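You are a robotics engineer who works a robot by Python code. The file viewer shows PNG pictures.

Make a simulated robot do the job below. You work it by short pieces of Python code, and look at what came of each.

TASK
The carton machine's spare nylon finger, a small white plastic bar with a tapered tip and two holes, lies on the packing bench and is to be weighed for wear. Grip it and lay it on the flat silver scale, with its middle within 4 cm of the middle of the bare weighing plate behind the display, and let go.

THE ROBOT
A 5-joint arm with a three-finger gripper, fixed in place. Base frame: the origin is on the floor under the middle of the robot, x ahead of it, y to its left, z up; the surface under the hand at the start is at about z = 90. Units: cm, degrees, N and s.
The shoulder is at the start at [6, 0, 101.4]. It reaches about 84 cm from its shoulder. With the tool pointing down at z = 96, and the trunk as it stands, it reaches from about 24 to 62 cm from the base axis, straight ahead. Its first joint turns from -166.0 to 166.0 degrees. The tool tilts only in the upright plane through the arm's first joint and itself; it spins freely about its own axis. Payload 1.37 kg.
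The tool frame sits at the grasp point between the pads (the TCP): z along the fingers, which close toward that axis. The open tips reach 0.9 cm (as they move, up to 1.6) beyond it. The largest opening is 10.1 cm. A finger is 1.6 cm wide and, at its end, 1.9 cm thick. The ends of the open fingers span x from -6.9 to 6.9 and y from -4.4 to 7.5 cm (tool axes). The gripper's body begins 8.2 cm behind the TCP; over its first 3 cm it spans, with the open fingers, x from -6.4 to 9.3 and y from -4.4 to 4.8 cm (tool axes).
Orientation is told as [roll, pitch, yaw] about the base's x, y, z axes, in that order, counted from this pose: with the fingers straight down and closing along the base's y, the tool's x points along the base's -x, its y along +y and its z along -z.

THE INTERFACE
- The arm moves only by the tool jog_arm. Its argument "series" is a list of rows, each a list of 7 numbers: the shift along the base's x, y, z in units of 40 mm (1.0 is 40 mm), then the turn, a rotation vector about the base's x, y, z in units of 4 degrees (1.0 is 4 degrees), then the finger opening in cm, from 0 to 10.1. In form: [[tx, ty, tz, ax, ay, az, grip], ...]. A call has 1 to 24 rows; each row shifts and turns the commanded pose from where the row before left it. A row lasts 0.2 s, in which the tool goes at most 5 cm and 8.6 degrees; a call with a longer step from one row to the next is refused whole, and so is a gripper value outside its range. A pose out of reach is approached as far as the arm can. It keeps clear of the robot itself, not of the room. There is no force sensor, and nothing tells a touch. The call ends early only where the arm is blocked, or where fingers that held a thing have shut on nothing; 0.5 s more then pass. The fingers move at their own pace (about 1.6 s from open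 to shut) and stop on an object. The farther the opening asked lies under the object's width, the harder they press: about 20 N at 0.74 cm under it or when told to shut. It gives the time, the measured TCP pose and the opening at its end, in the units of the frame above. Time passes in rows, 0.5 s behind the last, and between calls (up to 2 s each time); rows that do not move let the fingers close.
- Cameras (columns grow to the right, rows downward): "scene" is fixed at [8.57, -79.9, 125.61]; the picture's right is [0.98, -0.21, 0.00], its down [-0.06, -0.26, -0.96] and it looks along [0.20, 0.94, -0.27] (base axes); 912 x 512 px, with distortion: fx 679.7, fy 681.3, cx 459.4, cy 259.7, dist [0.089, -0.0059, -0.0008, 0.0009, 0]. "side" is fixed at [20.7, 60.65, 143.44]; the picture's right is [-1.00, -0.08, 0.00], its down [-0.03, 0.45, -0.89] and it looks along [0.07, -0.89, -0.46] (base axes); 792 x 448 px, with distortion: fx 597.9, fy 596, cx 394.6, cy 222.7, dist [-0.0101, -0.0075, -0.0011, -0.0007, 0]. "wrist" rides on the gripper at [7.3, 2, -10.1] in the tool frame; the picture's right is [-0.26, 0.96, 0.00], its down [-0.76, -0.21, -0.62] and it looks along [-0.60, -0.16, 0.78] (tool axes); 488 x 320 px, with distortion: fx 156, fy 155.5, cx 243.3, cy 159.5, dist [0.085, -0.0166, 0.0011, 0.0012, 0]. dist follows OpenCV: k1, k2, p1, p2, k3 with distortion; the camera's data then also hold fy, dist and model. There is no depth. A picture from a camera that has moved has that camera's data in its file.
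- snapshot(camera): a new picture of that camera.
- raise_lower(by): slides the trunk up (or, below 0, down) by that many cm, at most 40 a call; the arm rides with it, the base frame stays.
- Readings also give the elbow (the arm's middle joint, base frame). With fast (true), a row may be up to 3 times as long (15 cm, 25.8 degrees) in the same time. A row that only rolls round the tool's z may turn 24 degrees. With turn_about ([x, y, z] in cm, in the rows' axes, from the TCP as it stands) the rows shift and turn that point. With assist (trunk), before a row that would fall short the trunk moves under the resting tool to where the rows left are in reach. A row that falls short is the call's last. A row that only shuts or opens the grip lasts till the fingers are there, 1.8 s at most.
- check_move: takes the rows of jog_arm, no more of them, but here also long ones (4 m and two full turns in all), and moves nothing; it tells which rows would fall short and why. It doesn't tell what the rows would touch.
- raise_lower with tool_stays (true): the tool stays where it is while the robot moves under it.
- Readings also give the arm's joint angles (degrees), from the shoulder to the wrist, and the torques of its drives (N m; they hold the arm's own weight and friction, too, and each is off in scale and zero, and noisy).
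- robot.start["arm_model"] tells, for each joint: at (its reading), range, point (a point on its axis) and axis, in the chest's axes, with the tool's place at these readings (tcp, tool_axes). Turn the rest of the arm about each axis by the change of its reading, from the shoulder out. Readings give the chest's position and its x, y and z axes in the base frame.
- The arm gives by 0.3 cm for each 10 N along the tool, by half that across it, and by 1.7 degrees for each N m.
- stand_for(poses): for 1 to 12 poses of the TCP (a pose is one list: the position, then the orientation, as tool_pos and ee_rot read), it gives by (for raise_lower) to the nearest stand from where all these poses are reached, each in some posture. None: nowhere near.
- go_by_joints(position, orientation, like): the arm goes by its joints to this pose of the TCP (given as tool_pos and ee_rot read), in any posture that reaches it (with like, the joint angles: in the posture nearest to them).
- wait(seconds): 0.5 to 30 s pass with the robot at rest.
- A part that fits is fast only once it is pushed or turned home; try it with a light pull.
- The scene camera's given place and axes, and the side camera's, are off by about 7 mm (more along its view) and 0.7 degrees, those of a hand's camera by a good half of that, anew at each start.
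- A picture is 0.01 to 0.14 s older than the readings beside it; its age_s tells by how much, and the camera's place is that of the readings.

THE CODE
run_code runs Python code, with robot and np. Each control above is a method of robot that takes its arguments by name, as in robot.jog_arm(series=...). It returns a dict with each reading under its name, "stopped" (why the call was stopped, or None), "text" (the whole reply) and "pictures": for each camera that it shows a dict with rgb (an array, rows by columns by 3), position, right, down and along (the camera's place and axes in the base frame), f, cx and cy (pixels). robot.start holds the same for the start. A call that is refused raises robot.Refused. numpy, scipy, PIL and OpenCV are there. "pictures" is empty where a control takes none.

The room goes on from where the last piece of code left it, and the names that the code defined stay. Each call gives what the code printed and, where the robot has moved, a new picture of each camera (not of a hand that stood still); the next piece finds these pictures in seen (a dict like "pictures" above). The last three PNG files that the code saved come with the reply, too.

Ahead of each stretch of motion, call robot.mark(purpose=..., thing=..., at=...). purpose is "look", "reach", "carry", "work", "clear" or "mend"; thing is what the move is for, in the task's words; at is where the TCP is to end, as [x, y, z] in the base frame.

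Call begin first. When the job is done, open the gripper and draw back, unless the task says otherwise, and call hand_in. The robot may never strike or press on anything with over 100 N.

Request:
begin()

```text
The code runs in /workdir/runs/start0.
t: 0.0
tool_pos: [38.8, -14.97, 116.64]
ee_rot: [0.0, 0.0, 0.0]
finger_gap: 9.81
joint angles: [24.4, 11.8, 0.0, 71.9, 0.0, 96.3, -24.4]
joint torques: [0.53, -7.71, -0.11, -2.58, -0.04, 0.15, -0.14]
elbow: [15.21, -4.19, 133.91]
trunk travel left (down, up): [-41.3, 17.7]
chest position: [-0.01, -0.01, 101.42]
chest axes: [[1.0, 0.0, 0.0003], [0.0, 1.0, -0.0003], [-0.0003, 0.0003, 1.0]]
at 0 s; pictures: scene, wrist, side
```

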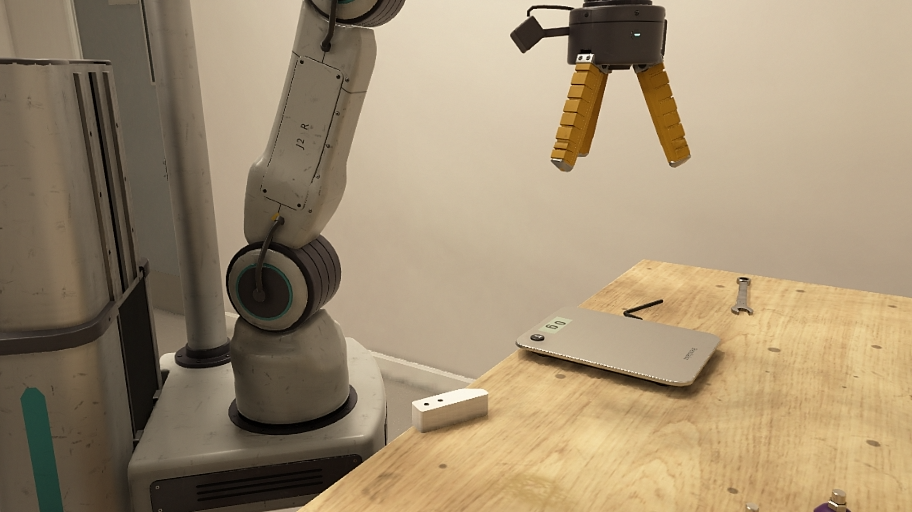

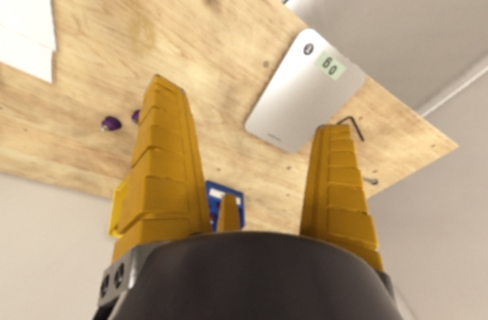

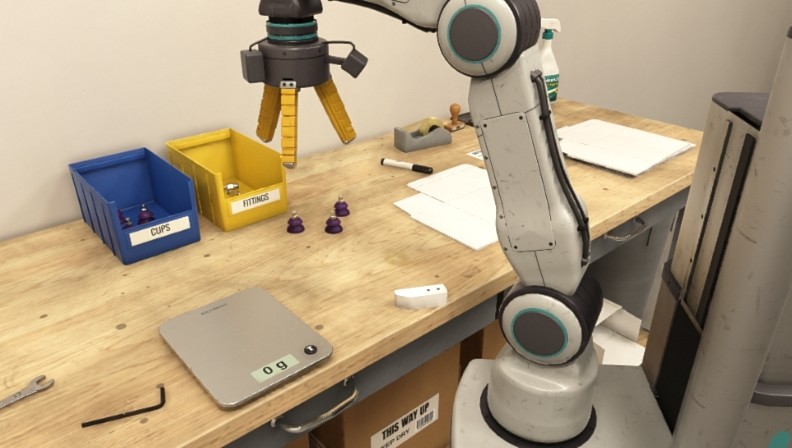

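```python
import cv2
from PIL import Image
print(robot.start.keys())
print(robot.start['arm_model'])
P=robot.start['pictures']
for k,v in P.items():
    print(k,{a:b for a,b in v.items() if a!='rgb'})
def crop(img,x0,y0,x1,y1,s,name):
    c=cv2.resize(np.ascontiguousarray(img[y0:y1,x0:x1]),None,fx=s,fy=s,interpolation=cv2.INTER_CUBIC)
    Image.fromarray(c).save(name)
crop(P['scene']['rgb'],395,370,505,445,10,'a.png')
crop(P['side']['rgb'],380,270,460,320,12,'b.png')
crop(P['wrist']['rgb'],0,0,488,320,3,'c.png')
```

```text
dict_keys(['stopped', 'text', 't', 'tool_pos', 'ee_rot', 'finger_gap', 'joint angles', 'joint torques', 'elbow', 'trunk travel left (down, up)', 'chest position', 'chest axes', 'pictures', 'arm_model'])
{'at': [24.42, 11.84, 0.0, 71.85, 0.0, 96.31, -24.42], 'range': [[-164.0, 164.0], [-84.0, 118.0], [0.0, 0.0], [2.0, 147.0], [0.0, 0.0], [-115.0, 115.0], [-172.0, 172.0]], 'point': [[6.03, -0.03, -15.63], [6.04, -0.04, 0.01], [7.93, -0.9, 9.92], [15.47, -4.33, 32.34], [22.75, -7.63, 36.74], [38.95, -14.99, 38.7], [38.95, -14.98, 31.7]], 'axis': [[-0.0003, 0.0003, -1.0], [0.4134, 0.9105, 0.0002], [0.0, 0.0, 0.0], [0.4134, 0.9105, 0.0002], [0.0, 0.0, 0.0], [0.4134, 0.9105, 0.0002], [-0.0003, 0.0003, -1.0]], 'slides': [False, False, False, False, False, False, False], 'tcp': [38.94, -14.98, 15.21], 'tool_axes': [[-1.0, 0.0, 0.0003], [0.0, 1.0, 0.0003], [-0.0003, 0.0003, -1.0]]}
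scene {'position': array([  8.57, -79.9 , 125.61]), 'right': array([ 0.9783, -0.2072,  0.    ]), 'down': array([-0.0555, -0.2619, -0.9635]), 'along': array([ 0.1996,  0.9426, -0.2677]), 'f': 679.7, 'cx': 459.4, 'cy': 259.7, 'fy': 681.3, 'dist': array([ 0.089 , -0.0059, -0.0008,  0.0009,  0.    ]), 'model': 'radial', 'age_s': 0.086}
wrist {'position': array([ 31.47, -12.85, 126.74]), 'right': array([ 0.265 ,  0.9643, -0.0014]), 'down': array([ 0.7561, -0.207 ,  0.6208]), 'along': array([ 0.5984, -0.1656, -0.7839]), 'f': 156.0, 'cx': 243.3, 'cy': 159.5, 'fy': 155.5, 'dist': array([ 0.085 , -0.0166,  0.0011,  0.0012,  0.    ]), 'model': 'radial', 'age_s': 0.026}
side {'position': array([ 20.7 ,  60.65, 143.44]), 'right': array([-0.9971, -0.0757,  0.    ]), 'down': array([-0.0345,  0.4549, -0.8899]), 'along': array([ 0.0674, -0.8873, -0.4562]), 'f': 597.9, 'cx': 394.6, 'cy': 222.7, 'fy': 596.0, 'dist': array([-0.0101, -0.0075, -0.0011, -0.0007,  0.    ]), 'model': 'radial', 'age_s': 0.057}
at 0 s; pictures: a.png, b.png, c.png
```

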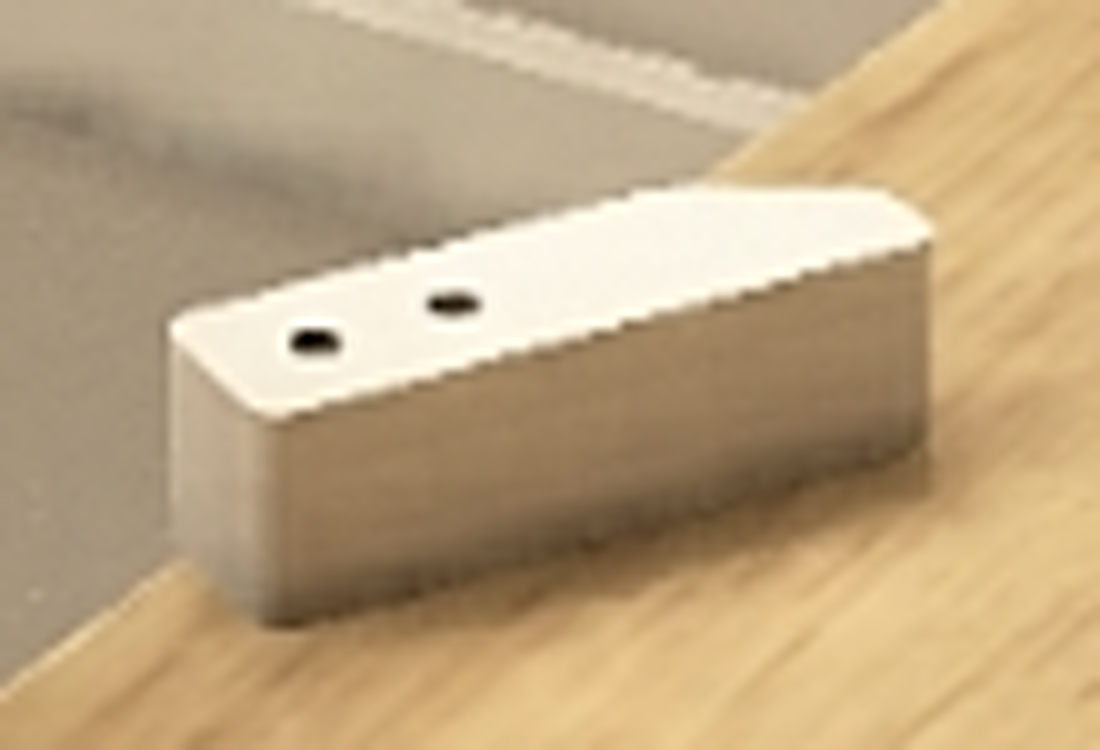

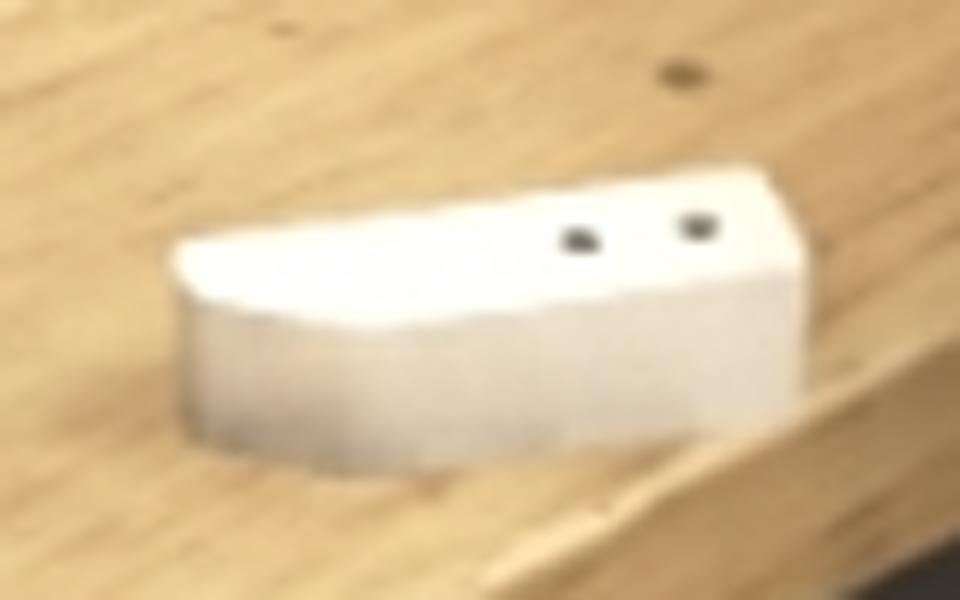

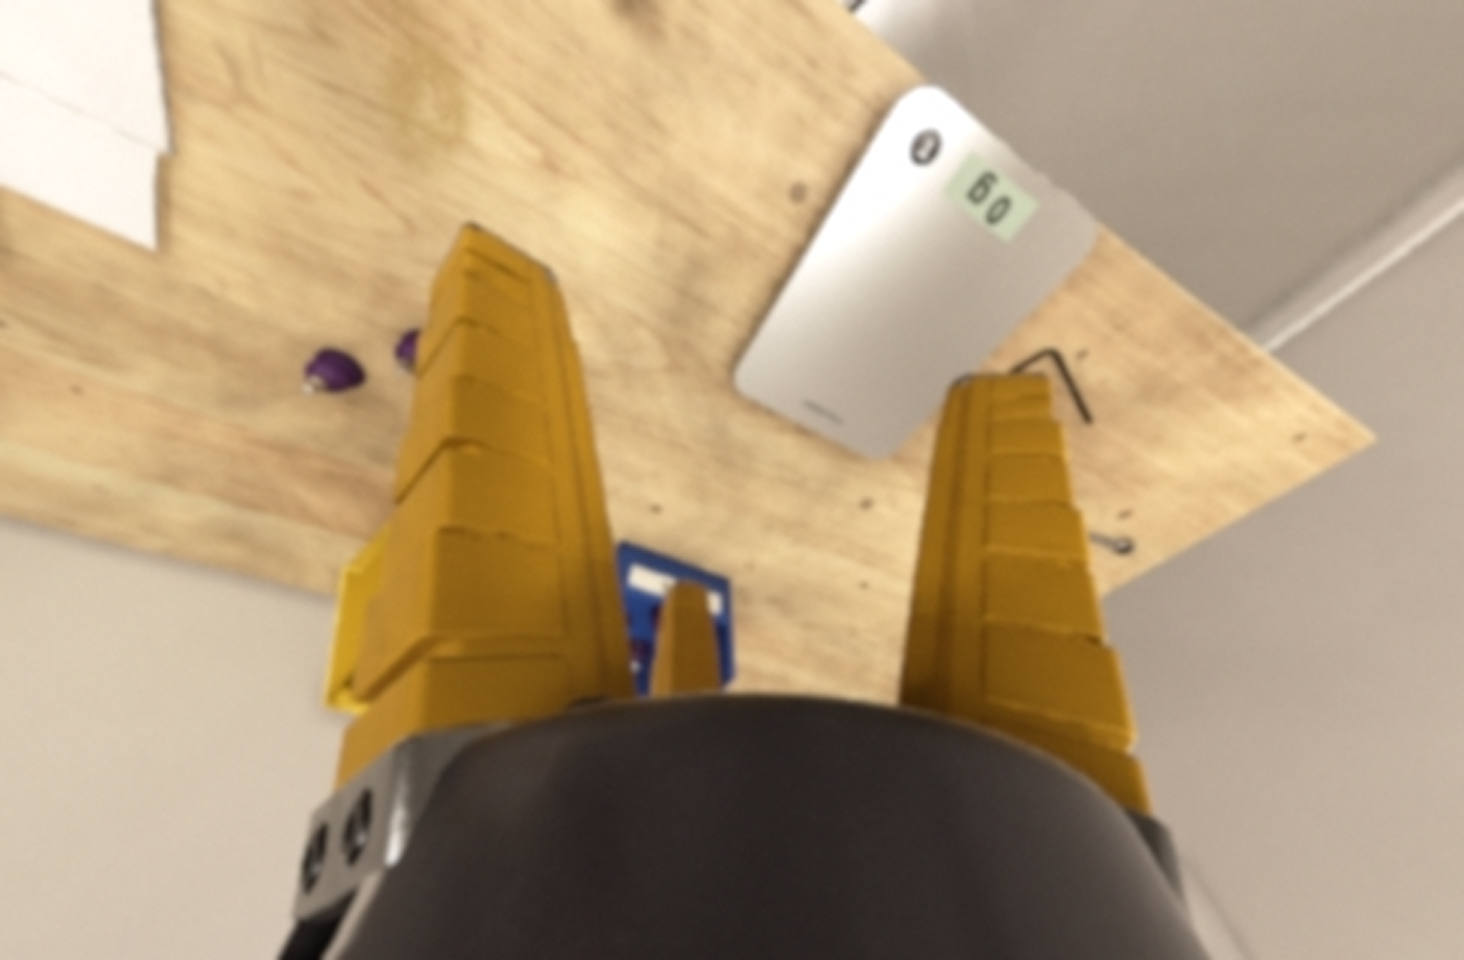

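```python
def ray(c,u,v):
    K=np.array([[c['f'],0,c['cx']],[0,c['fy'],c['cy']],[0,0,1]])
    p=cv2.undistortPointsIter(np.array([[[u,v]]],float),K,c['dist'],None,None,(3,100,1e-9))[0,0]
    d=p[0]*c['right']+p[1]*c['down']+c['along']
    return np.array(c['position']),d/np.linalg.norm(d)
def onz(c,u,v,z):
    o,d=ray(c,u,v); return o+d*(z-o[2])/d[2]
def tri(obs):
    A=np.zeros((3,3));b=np.zeros(3);R=[]
    for c,u,v in obs:
        o,d=ray(c,u,v);M=np.eye(3)-np.outer(d,d);A+=M;b+=M@o;R.append((o,M))
    X=np.linalg.solve(A,b)
    return X.round(2),[round(np.linalg.norm(M@(X-o)),2) for o,M in R]
def proj(c,X):
    X=np.atleast_2d(X).astype(float)-c['position']
    q=np.stack([X@c['right'],X@c['down'],X@c['along']],1)
    K=np.array([[c['f'],0,c['cx']],[0,c['fy'],c['cy']],[0,0,1]])
    return cv2.projectPoints(q,np.zeros(3),np.zeros(3),K,c['dist'])[0][:,0]
def un(x0,y0,s,u,v): return (x0+(u+.5)/s-.5,y0+(v+.5)/s-.5)
S,D,W=P['scene'],P['side'],P['wrist']
pts={'h1':((315,341),(698,227)),'h2':((453,303),(580,240)),'tipc':((935,235),(175,245)),'backR':((268,420),(757,168)),'backL':((170,322),(808,268))}
for k,(a,b) in pts.items():
    print(k,tri([(S,*un(395,370,10,*a)),(D,*un(380,270,12,*b))]))
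crop(S['rgb'],500,250,780,400,5,'a.png')
crop(D['rgb'],0,270,360,448,4,'b.png')
im=np.hstack([cv2.resize(S['rgb'][0:200,500:710],None,fx=4,fy=4,interpolation=cv2.INTER_CUBIC),cv2.resize(D['rgb'][0:200,225:385],None,fx=4,fy=4,interpolation=cv2.INTER_CUBIC)])
Image.fromarray(im).save('c.png')
```

```text
h1 (array([ 19.2 , -16.59,  92.48]), [np.float64(0.75), np.float64(0.75)])
h2 (array([ 20.72, -16.09,  92.51]), [np.float64(0.73), np.float64(0.73)])
tipc (array([ 25.96, -15.5 ,  92.51]), [np.float64(0.63), np.float64(0.63)])
backR (array([ 18.46, -18.11,  92.44]), [np.float64(0.73), np.float64(0.73)])
backL (array([ 17.79, -15.84,  92.44]), [np.float64(0.74), np.float64(0.74)])
at 0 s; pictures: a.png, b.png, c.png
```

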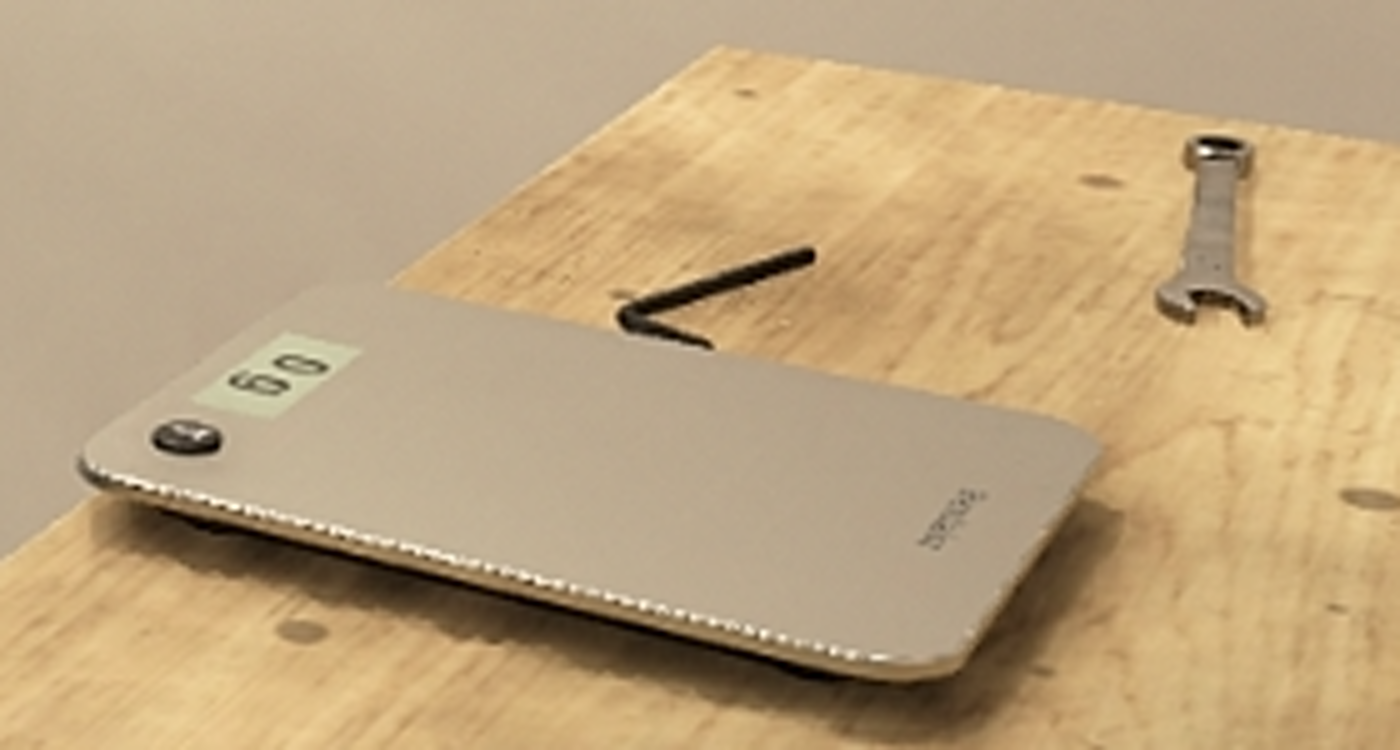

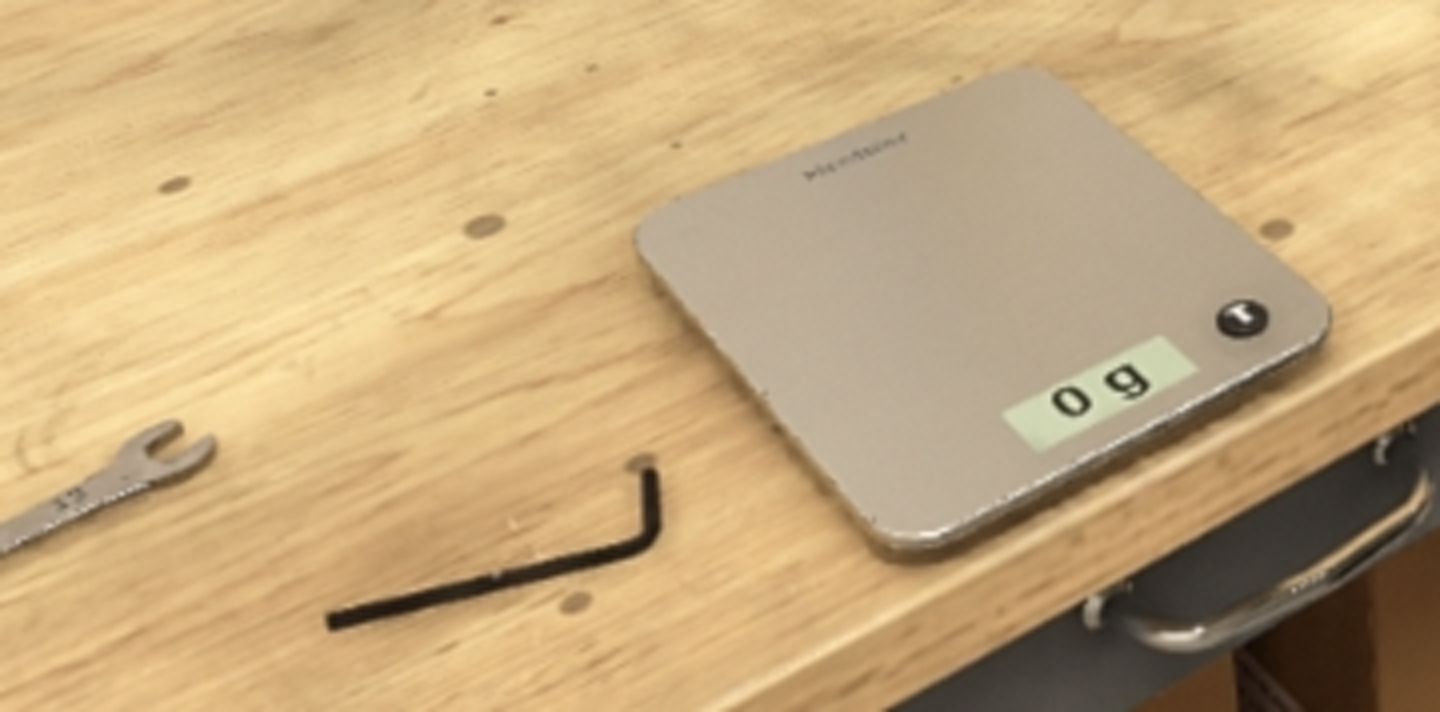

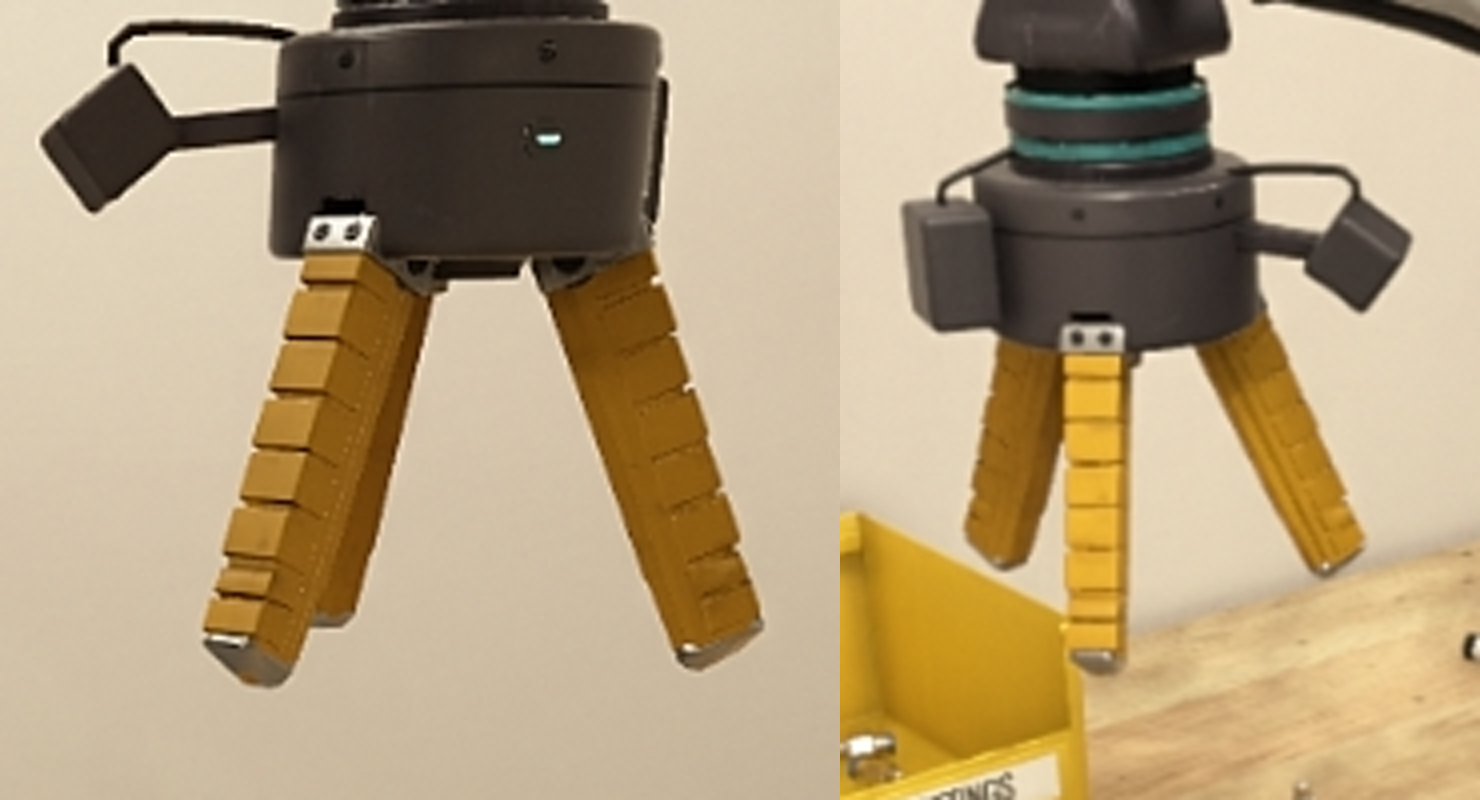

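```python
from scipy.optimize import least_squares
from scipy.spatial.transform import Rotation as Rot
s5=lambda u,v:un(500,250,5,u,v); d4=lambda u,v:un(0,270,4,u,v); w3=lambda u,v:un(0,0,3,u,v)
s10=lambda u,v:un(395,370,10,u,v); d12=lambda u,v:un(380,270,12,u,v)
sg=lambda u,v:un(500,0,4,u,v); dg=lambda u,v:un(225,0,4,u-840,v)
OB={
't_k1':dict(S=s5(302,631),D=d4(1277,229),W=w3(798,192)),
'T':dict(S=s5(187,435),D=d4(1242,316),W=w3(926,147)),
'p_d1':dict(S=s5(190,402),D=d4(1198,370),W=w3(970,153)),
'p_d2':dict(S=s5(278,416),D=d4(1162,335),W=w3(946,188)),
'p_d3':dict(S=s5(364,348),D=d4(1002,412),W=w3(1010,241)),
'p_d4':dict(S=s5(285,332),D=d4(1035,452),W=w3(1037,206)),
'p_logo':dict(S=s5(952,519),D=d4(856,156),W=w3(824,412)),
't_k2':dict(S=s5(626,294),D=d4(575,602),W=w3(1081,355)),
'hex':dict(S=s5(813,254),D=d4(329,623),W=w3(1089,421)),
't_k3':dict(S=s5(1370,498),D=d4(484,226),W=w3(866,503)),
't_c':dict(S=s5(718,44),W=w3(1376,437)),
't_k4':dict(S=s5(745,93),W=w3(1300,437)),
't_k5':dict(S=s5(1100,181),W=w3(1124,514)),
't_k6':dict(S=(442.5,465.7),D=d12(683,75)),
't_k7':dict(S=(875,346.7),D=d4(174,185),W=w3(864,585)),
}
for k,(a,b) in pts.items(): OB['o_'+k]=dict(S=s10(*a),D=d12(*b))
CAM={'S':S,'D':D,'W':W}
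def adj(c,p):
    B=np.stack([c['right'],c['down'],c['along']],1)
    B2=B@Rot.from_rotvec(np.radians(p[3:])).as_matrix()
    n=dict(c); n['position']=c['position']+B@p[:3]; n['right'],n['down'],n['along']=B2.T
    return n
tcp0=np.array(robot.start['tool_pos'])
# gripper marks: (cam, finger azimuth in base, kind, px, tcp)
G=[('S',210,0,sg(337,231),tcp0),('D',90,0,dg(1091,338),tcp0),
   ('S',210,1,sg(226,638),tcp0),('D',90,1,dg(1093,654),tcp0),('S',330,1,sg(760,622),tcp0),('D',210,1,dg(1362,545),tcp0)]
def BA():
    names=list(OB)
    X0=np.array([tri([(CAM[c],*uv) for c,uv in OB[n].items()])[0] for n in names])
    def cams(p): return {k:adj(c,p[{'S':0,'D':6,'W':12}[k[0]]:][:6]) for k,c in CAM.items()}
    def f(p):
        C=cams(p); zt,zp,zo=p[18:21]; g=p[21:25]; X=p[25:].reshape(-1,3)
        r=[p[0:6]/[.4,.4,.7,.45,.45,.45],p[6:12]/[.4,.4,.7,.45,.45,.45],p[12:18]/[.25,.25,.35,.3,.3,.3],[(zt-90)/.7,(g[2]-7.4)/.2,(g[3]+.2)/.4]]
        for n,x in zip(names,X):
            for c,uv in OB[n].items(): r.append((proj(C[c],x)[0]-uv)/.5)
            if n[:2] in('t_','p_','o_'): r.append([(x[2]-{'t':zt,'p':zp,'o':zo}[n[0]])/.03])
        for c,az,k,uv,t in G:
            a=np.radians(az); x=t+[g[2*k]*np.cos(a),g[2*k]*np.sin(a),g[2*k+1]]
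            r.append((proj(C[c],x)[0]-uv)/1.0)
        return np.concatenate(r)
    res=least_squares(f,np.r_[np.zeros(18),90,92,92.5,4.4,8,7.4,-.2,X0.ravel()],loss='soft_l1')
    p=res.x; sd=np.sqrt(np.diag(np.linalg.inv(res.jac.T@res.jac)))
    print('cost',res.cost,'max',abs(res.fun).max()); print(p[:18].reshape(3,6).round(2)); print(p[18:25].round(2),sd[18:25].round(2))
    X=dict(zip(names,p[25:].reshape(-1,3)))
    for n,s in zip(names,sd[25:].reshape(-1,3)): print(n,X[n].round(2),s.round(2))
    return cams(p),p,X
C,p,X=BA()
zt,zp,zo=p[18:21]
print('bottom',onz(C['S'],*s10(272,628),zt),onz(C['S'],*s10(930,450),zt))
print('taper',onz(C['D'],*d12(370,327),zo),onz(C['S'],*s10(690,184),zo),onz(C['S'],*s10(880,190),zo))
for uv in [(1030,55),(1345,315),(905,560),(622,225)]: print(onz(C['D'],*d4(*uv),zp))
```

```text
cost 19.210959004341642 max 3.911042180356162
[[ 0.82  0.19  0.92 -0.51  0.42  0.06]
 [ 0.14 -0.09 -0.15  0.05  0.09  0.16]
 [-0.09 -0.08 -0.31  0.14  0.1   0.19]]
[89.72 91.55 92.11  4.53  8.93  7.79 -0.12] [0.32 0.3  0.3  0.17 0.25 0.1  0.23]
t_k1 [37.01 -9.74 89.72] [0.1  0.17 0.32]
T [36.66 -2.25 91.7 ] [0.11 0.18 0.31]
p_d1 [37.65  0.31 91.54] [0.11 0.19 0.3 ]
p_d2 [39.21 -1.17 91.56] [0.12 0.21 0.3 ]
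p_d3 [43.45  2.95 91.56] [0.12 0.21 0.3 ]
p_d4 [41.88  4.56 91.55] [0.13 0.21 0.3 ]
p_logo [ 53.   -10.61  91.55] [0.15 0.18 0.3 ]
t_k2 [54.68 10.08 89.72] [0.2  0.24 0.32]
hex [61.52 11.65 89.92] [0.24 0.26 0.32]
t_k3 [66.36 -7.76 89.73] [0.25 0.21 0.32]
t_c [70.04 34.66 89.72] [0.4  0.48 0.32]
t_k4 [68.14 28.72 89.72] [0.36 0.43 0.32]
t_k5 [74.55 16.91 89.72] [0.37 0.35 0.32]
t_k6 [ 19.87 -25.09  89.73] [0.17 0.22 0.32]
t_k7 [79.38 -9.32 89.72] [0.35 0.24 0.32]
o_h1 [ 19.65 -17.61  92.11] [0.17 0.21 0.3 ]
o_h2 [ 21.16 -17.15  92.11] [0.16 0.21 0.3 ]
o_tipc [ 26.37 -16.71  92.11] [0.13 0.19 0.3 ]
o_backR [ 18.91 -19.09  92.11] [0.18 0.21 0.3 ]
o_backL [ 18.27 -16.84  92.1 ] [0.18 0.21 0.3 ]
bottom [ 18.95461091 -18.92286754  89.72325922] [ 26.29380748 -16.86733824  89.72325922]
taper [ 23.79220021 -15.02529138  92.1067462 ] [ 24.11356684 -15.03957994  92.1067462 ] [ 26.05274928 -15.5980277   92.1067462 ]
[ 48.39921824 -17.89596022  91.55344853]
[33.27225762 -2.75065245 91.55344853]
[44.47678713  9.45772307 91.55344853]
[59.87982748 -5.84218121 91.55344853]
at 0 s; pictures: none, as the robot has not moved
```

```python
cur=dict(p=tcp0.copy(),yaw=0.0,g=9.8)
def rows_path(pts_,yaw,g,n):
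    # Bezier through control points with eased timing
    ctrl=np.array([cur['p']]+[np.array(q,float) for q in pts_])
    def bez(t):
        c=ctrl.copy()
        while len(c)>1: c=c[:-1]*(1-t)+c[1:]*t
        return c[0]
    ts=np.linspace(0,1,400); B=np.array([bez(t) for t in ts]); L=np.r_[0,np.cumsum(np.linalg.norm(np.diff(B,axis=0),axis=1))]
    s=(1-np.cos(np.linspace(0,np.pi,n+1)))/2
    Q=np.stack([np.interp(s*L[-1],L,B[:,i]) for i in range(3)],1)
    return [[*map(float,(Q[i+1]-Q[i])/4),0.,0.,float((yaw-cur['yaw'])*(s[i+1]-s[i])/4),float(g)] for i in range(n)]
def go(pts_,yaw,g,n):
    r=robot.jog_arm(series=rows_path(pts_,yaw,g,n)); cur.update(p=np.array(pts_[-1],float),yaw=yaw,g=g); print(r['text']); return r
hov=[22.35,-17.6,97.5]
path=[[22.35,-17.6,108],hov]
rows=rows_path(path,17.7,8.5,10)
ck=robot.check_move(series=rows+[[0,0,-5.8/4,0,0,0,8.5],[0,0,1.5,0,0,0,8.5],[25.4/4,11.4/4,0,0,0,0,8.5],[0,0,-1,0,0,0,8.5]])
print(ck['text']); print(np.round(rows,2))
```

```text
every row is in reach
[[-0.14 -0.02 -0.08  0.    0.    0.11  8.5 ]
 [-0.41 -0.07 -0.23  0.    0.    0.31  8.5 ]
 [-0.62 -0.1  -0.38  0.    0.    0.49  8.5 ]
 [-0.75 -0.12 -0.53  0.    0.    0.62  8.5 ]
 [-0.77 -0.12 -0.67  0.    0.    0.68  8.5 ]
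 [-0.67 -0.11 -0.77  0.    0.    0.68  8.5 ]
 [-0.46 -0.07 -0.8   0.    0.    0.62  8.5 ]
 [-0.22 -0.03 -0.7   0.    0.    0.49  8.5 ]
 [-0.06 -0.01 -0.47  0.    0.    0.31  8.5 ]
 [-0.   -0.   -0.16  0.    0.    0.11  8.5 ]]
at 0 s; pictures: scene, wrist, side
```

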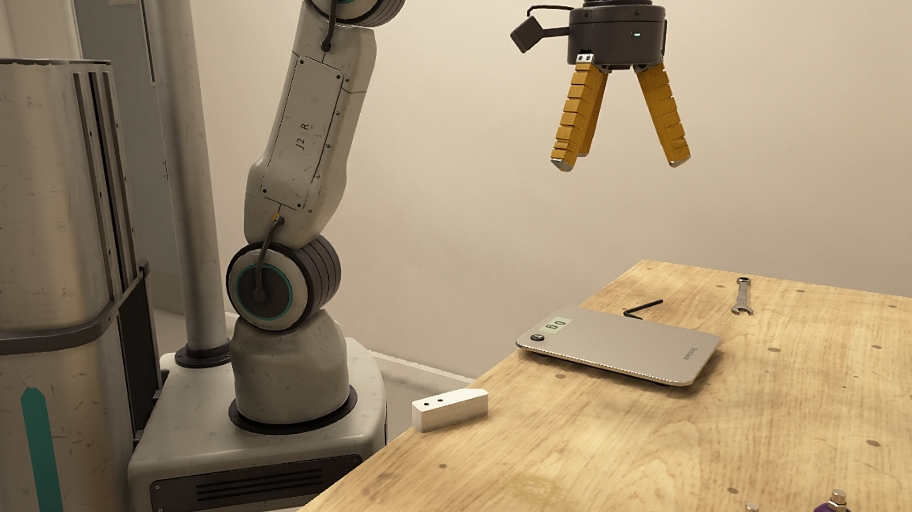

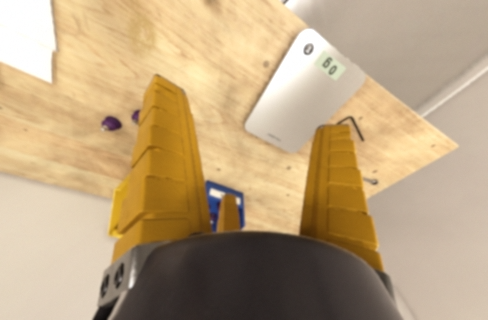

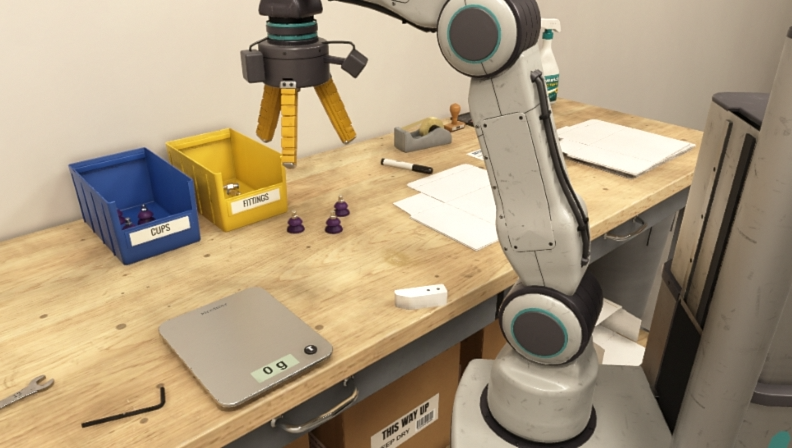

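```python
robot.mark(purpose="reach",thing="spare nylon finger",at=[22.35,-17.6,91.7])
r=go(path,17.7,8.5,10)
```

```text
t: 3.1
tool_pos: [22.34, -17.52, 97.66]
ee_rot: [-0.1, 0.0, 17.6]
finger_gap: 8.32
joint angles: [46.7, -3.0, 0.0, 133.1, 0.0, 49.9, -64.3]
joint torques: [0.15, -3.99, -0.12, -2.36, -0.05, 0.24, -0.11]
elbow: [7.06, -1.08, 135.34]
joints allow a turn about the tool's z of: [230.0, -100.0]
trunk travel left (down, up): [-41.3, 17.7]
chest position: [-0.05, -0.0, 101.42]
chest axes: [[1.0, 0.0, 0.0008], [0.0, 1.0, -0.0003], [-0.0008, 0.0003, 1.0]]
at 3 s; pictures: scene, wrist, side
```

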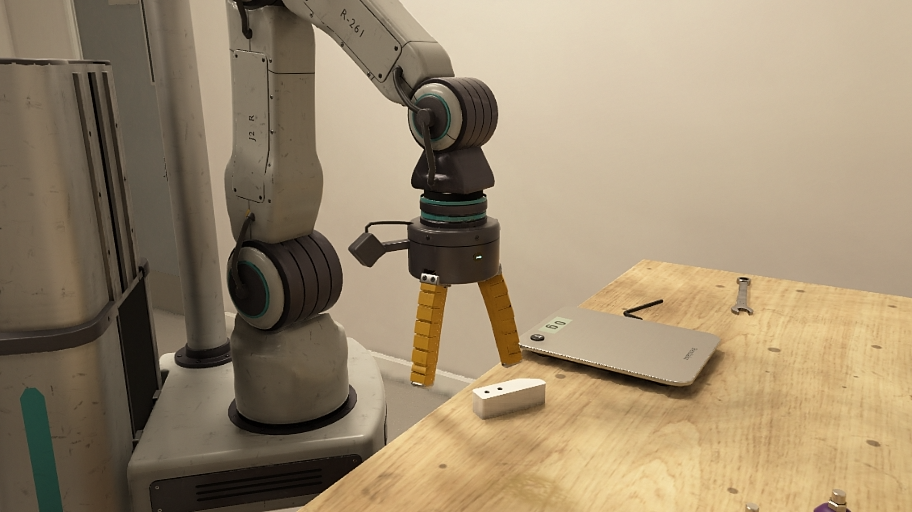

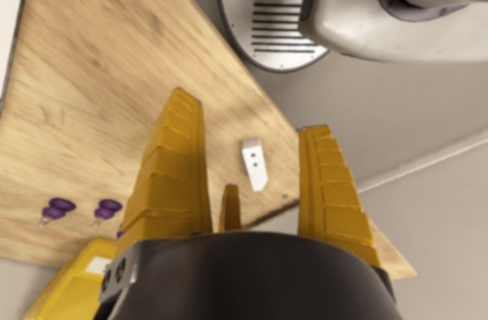

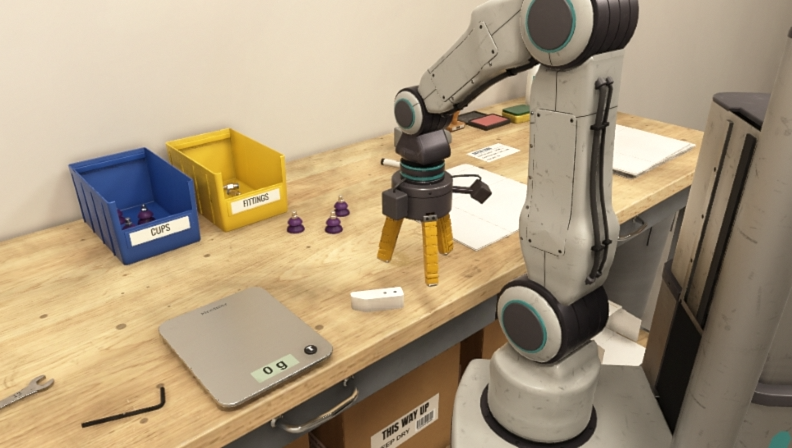

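```python
prev=seen
S1=robot.snapshot(camera='scene')['pictures']['scene']
D1=robot.snapshot(camera='side')['pictures']['side']
W1=robot.snapshot(camera='wrist')['pictures']['wrist']
print(np.abs(S1['rgb'][370:430,460:560].astype(int)-prev['scene']['rgb'][370:430,460:560]).mean())
crop(S1['rgb'],400,260,560,430,7,'a.png')
crop(D1['rgb'],340,200,470,320,9,'b.png')
crop(W1['rgb'],210,120,310,210,10,'c.png')
print({a:b for a,b in W1.items() if a!='rgb'})
```

```text
0.7978333333333333
{'position': array([ 14.89, -17.76, 107.74]), 'right': array([-3.960e-02,  9.992e-01, -9.000e-04]), 'down': array([0.7812, 0.0314, 0.6235]), 'along': array([ 0.6231,  0.0241, -0.7818]), 'f': 156.0, 'cx': 243.3, 'cy': 159.5, 'fy': 155.5, 'dist': array([ 0.085 , -0.0166,  0.0011,  0.0012,  0.    ]), 'model': 'radial', 'age_s': 0.036}
at 3 s; pictures: a.png, b.png, c.png
```

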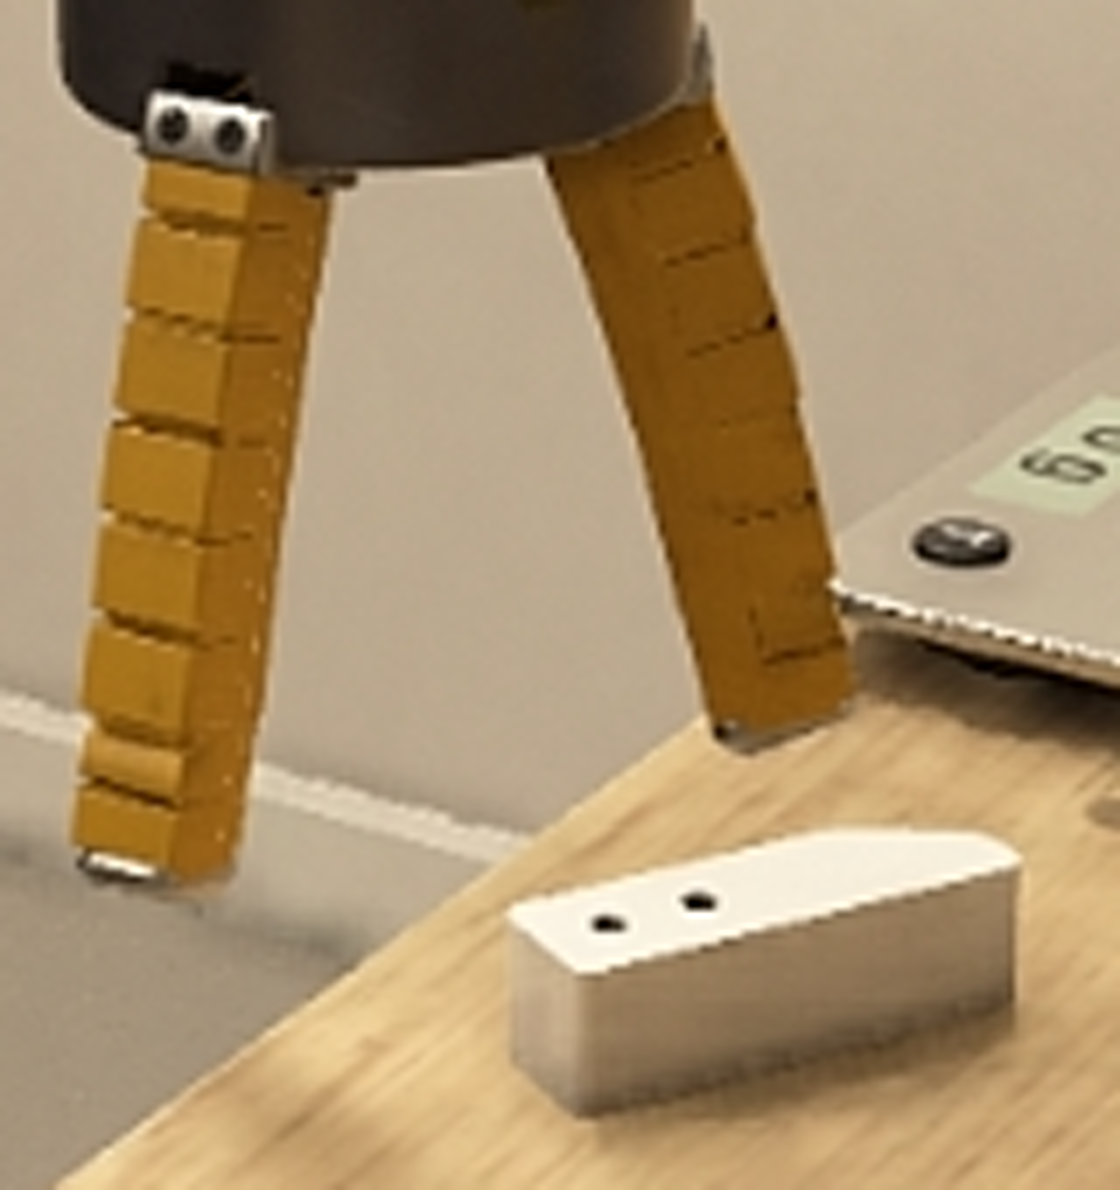

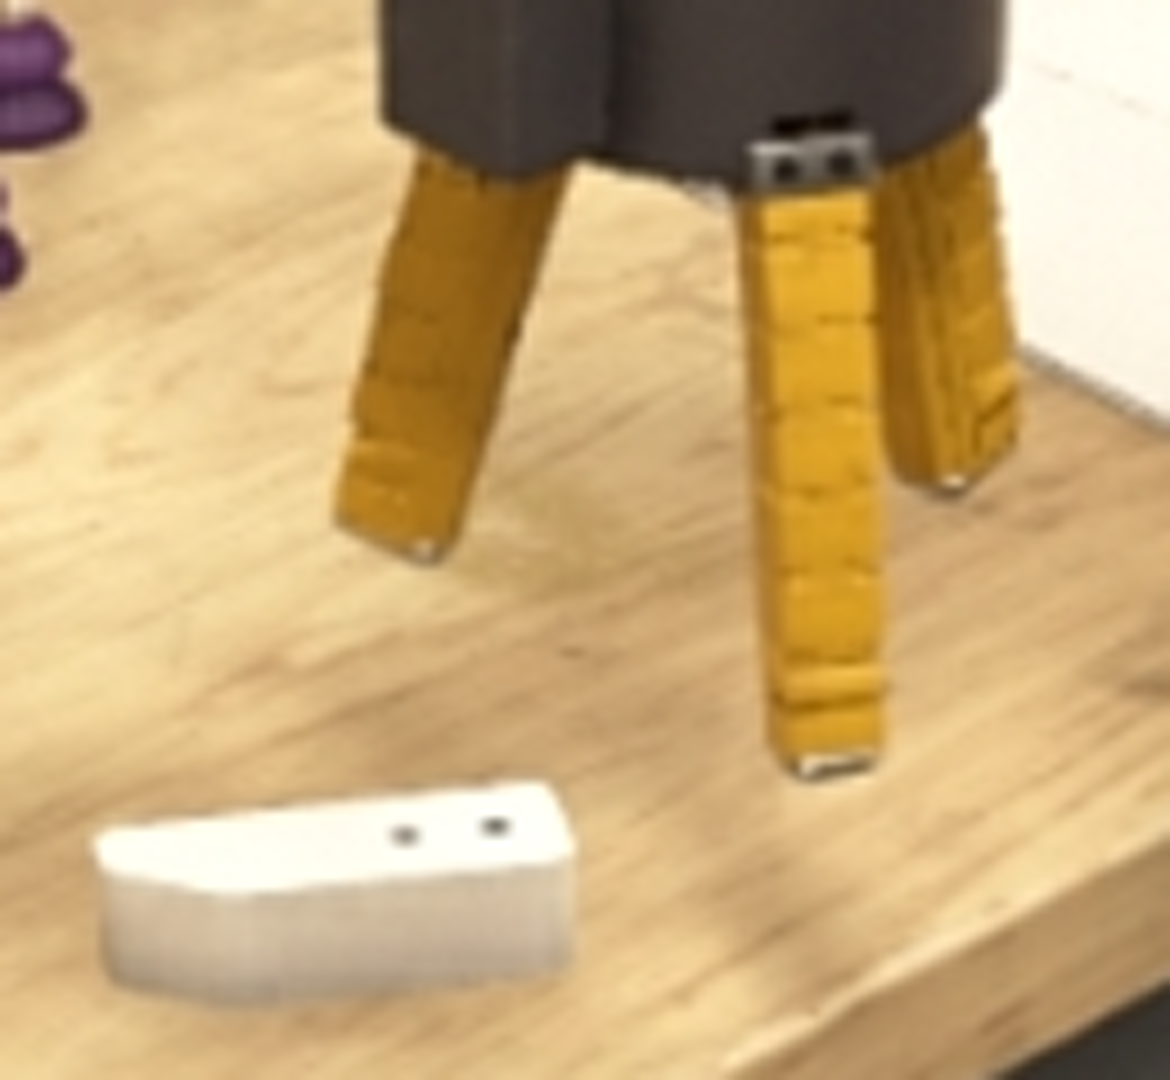

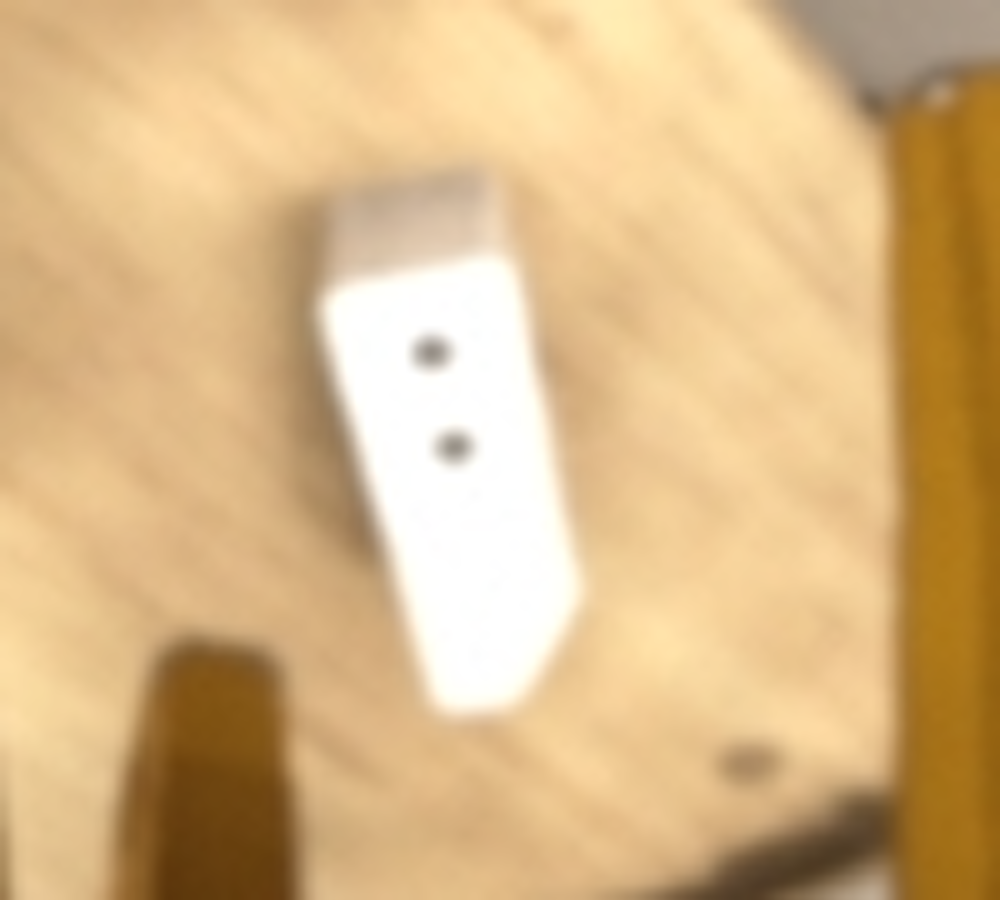

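```python
s7=lambda u,v:un(400,260,7,u,v); d9=lambda u,v:un(340,200,9,u,v); w10=lambda u,v:un(210,120,10,u,v)
CAM['W1']=W1
OB['o_n1']=dict(S=s7(607,923),D=d9(495,826),W1=w10(431,352))
OB['o_n2']=dict(S=s7(699,901),D=d9(404,835),W1=w10(454,447))
OB['o_nR']=dict(S=s7(582,975),D=d9(545,785),W1=w10(323,297))
OB['o_nL']=dict(S=s7(510,912),D=d9(575,855),W1=w10(510,258))
OB['o_nT']=dict(S=s7(1020,862),D=d9(97,835),W1=w10(440,714))
OB['t_k1']['W1']=w10(748,762)
t1=np.array(r['tool_pos'])
G+= [('S',210+17.6,0,s7(202,129),t1),('D',90+17.6,0,d9(813,165),t1)]
C,p,X=BA(); zt,zp,zo=p[18:21]
for uv in [(323,297),(510,258),(584,595),(515,708),(440,714)]: print(onz(C['W1'],*w10(*uv),zo).round(2))
d=X['o_nT']-X['o_nR']; print(np.degrees(np.arctan2(d[1],d[0])),np.linalg.norm(d))
d=X['o_n2']-X['o_n1']; print(np.degrees(np.arctan2(d[1],d[0])))
sc=np.array([onz(C['D'],*d4(*uv),zp) for uv in [(1030,55),(1345,315),(905,560),(622,225)]]); print(sc)
plate=((sc[0]+sc[3])/2+(X['p_d2']+X['p_d3'])/2)/2; print(plate)
```

```text
cost 24.14418507892439 max 3.975889872277321
[[ 0.65  0.15  0.98 -0.48  0.54  0.18]
 [-0.03 -0.12 -0.09  0.03  0.23  0.25]
 [-0.19 -0.12 -0.22  0.21  0.18  0.44]]
[ 8.979e+01  9.163e+01  9.217e+01  4.430e+00  8.910e+00  7.790e+00
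 -8.000e-02] [0.23 0.23 0.23 0.18 0.23 0.08 0.22]
t_k1 [36.98 -9.71 89.79] [0.09 0.16 0.23]
T [36.65 -2.25 91.77] [0.1  0.17 0.23]
p_d1 [37.64  0.3  91.61] [0.11 0.18 0.23]
p_d2 [39.2  -1.16 91.64] [0.11 0.19 0.23]
p_d3 [43.44  2.93 91.64] [0.12 0.19 0.23]
p_d4 [41.88  4.55 91.62] [0.12 0.19 0.23]
p_logo [ 52.94 -10.65  91.62] [0.12 0.18 0.23]
t_k2 [54.68 10.02 89.78] [0.16 0.22 0.24]
hex [61.51 11.57 89.99] [0.19 0.23 0.24]
t_k3 [66.29 -7.84 89.79] [0.17 0.21 0.24]
t_c [70.14 34.62 89.78] [0.3  0.42 0.24]
t_k4 [68.21 28.67 89.78] [0.27 0.37 0.24]
t_k5 [74.55 16.8  89.79] [0.27 0.33 0.24]
t_k6 [ 19.82 -24.98  89.79] [0.11 0.17 0.24]
t_k7 [79.29 -9.43 89.78] [0.23 0.24 0.24]
o_h1 [ 19.62 -17.5   92.17] [0.1  0.17 0.23]
o_h2 [ 21.13 -17.04  92.18] [0.1  0.17 0.23]
o_tipc [ 26.34 -16.63  92.17] [0.09 0.16 0.23]
o_backR [ 18.88 -18.98  92.17] [0.11 0.17 0.23]
o_backL [ 18.24 -16.72  92.16] [0.11 0.17 0.23]
o_n1 [ 26.25 -16.27  92.17] [0.09 0.15 0.23]
o_n2 [ 27.79 -15.86  92.17] [0.09 0.15 0.23]
o_nR [ 25.48 -17.66  92.16] [0.09 0.14 0.23]
o_nL [ 24.87 -15.47  92.16] [0.1  0.15 0.23]
o_nT [ 33.01 -15.61  92.17] [0.09 0.15 0.23]
[ 25.46 -17.65  92.17]
[ 24.83 -15.43  92.17]
[ 30.49 -13.8   92.17]
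[ 32.94 -14.52  92.17]
[ 33.11 -15.64  92.17]
15.221000114317238 7.803137126690691
14.713198591005153
[[ 48.31792579 -17.88268051  91.62531172]
 [ 33.25885383  -2.72028194  91.62531172]
 [ 44.48228661   9.42992422  91.62531172]
 [ 59.81840291  -5.88963332  91.62531172]]
[47.69330016 -5.50163547 91.63064508]
at 3 s; pictures: none, as the robot has not moved
```

```python
gp=[28.94,-16.35,91.75]
robot.mark(purpose="reach",thing="spare nylon finger",at=gp)
r=go([[27.5,-16.6,97.5],[28.94,-16.35,97.5],[28.94,-16.35,96],gp],15.2,8.5,7)
crop(r['pictures']['wrist']['rgb'],140,60,360,250,5,'c.png') if 'wrist' in r['pictures'] else None
```

```text
t: 5.0
tool_pos: [29.09, -16.26, 91.73]
ee_rot: [0.1, 0.2, 15.2]
finger_gap: 8.32
joint angles: [35.2, 10.5, 0.0, 132.1, 0.0, 37.6, -50.4]
joint torques: [1.15, -6.5, -0.07, -1.57, -0.04, 0.07, -0.18]
elbow: [13.97, -5.63, 134.12]
joints allow a turn about the tool's z of: [220.0, -120.0]
trunk travel left (down, up): [-41.3, 17.7]
chest position: [-0.03, -0.01, 101.42]
chest axes: [[1.0, 0.0, 0.0006], [0.0, 1.0, -0.0003], [-0.0006, 0.0003, 1.0]]
at 5 s; pictures: scene, wrist, side
```

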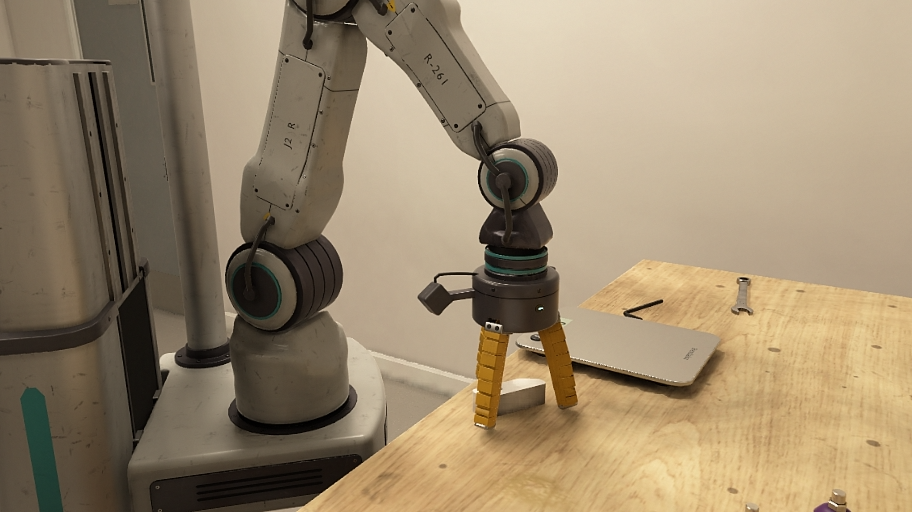

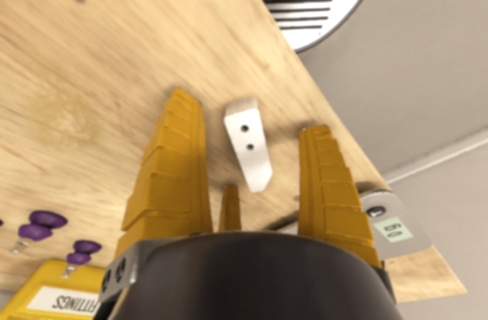

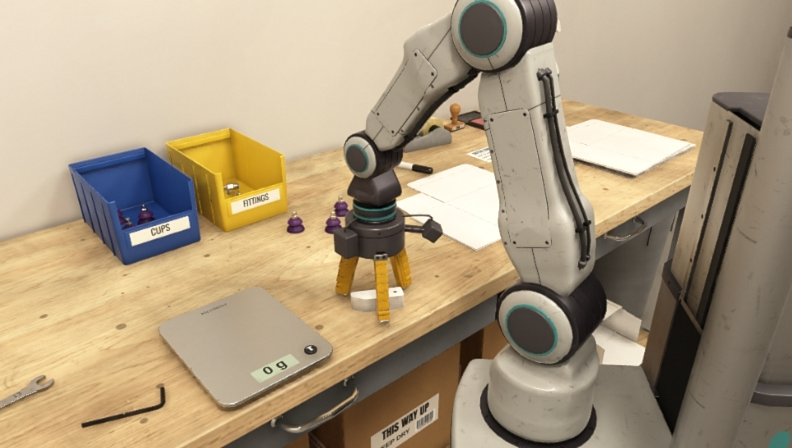

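```python
W2=seen['wrist']
r=robot.jog_arm(series=[[0,0,0,0,0,0,0]]); cur['g']=0; print(r['text'])
W3=robot.snapshot(camera='wrist')['pictures']['wrist']; S3=robot.snapshot(camera='scene')['pictures']['scene']; D3=robot.snapshot(camera='side')['pictures']['side']
crop(S3['rgb'],450,310,590,440,7,'a.png'); crop(D3['rgb'],330,240,430,330,9,'b.png'); crop(W3['rgb'],160,70,340,240,5,'c.png')
```

```text
t: 6.3
tool_pos: [29.12, -16.29, 91.91]
ee_rot: [0.0, 0.1, 15.2]
finger_gap: 2.87
joint angles: [35.2, 10.3, 0.0, 132.0, 0.0, 37.7, -50.4]
joint torques: [1.27, -5.93, -0.07, -1.0, -0.01, 0.1, -0.19]
elbow: [13.67, -5.68, 134.0]
joints allow a turn about the tool's z of: [220.0, -120.0]
trunk travel left (down, up): [-41.3, 17.7]
chest position: [-0.04, -0.0, 101.42]
chest axes: [[1.0, 0.0, 0.0007], [0.0, 1.0, -0.0004], [-0.0007, 0.0004, 1.0]]
at 6 s; pictures: scene, wrist, side, a.png, b.png, c.png
```

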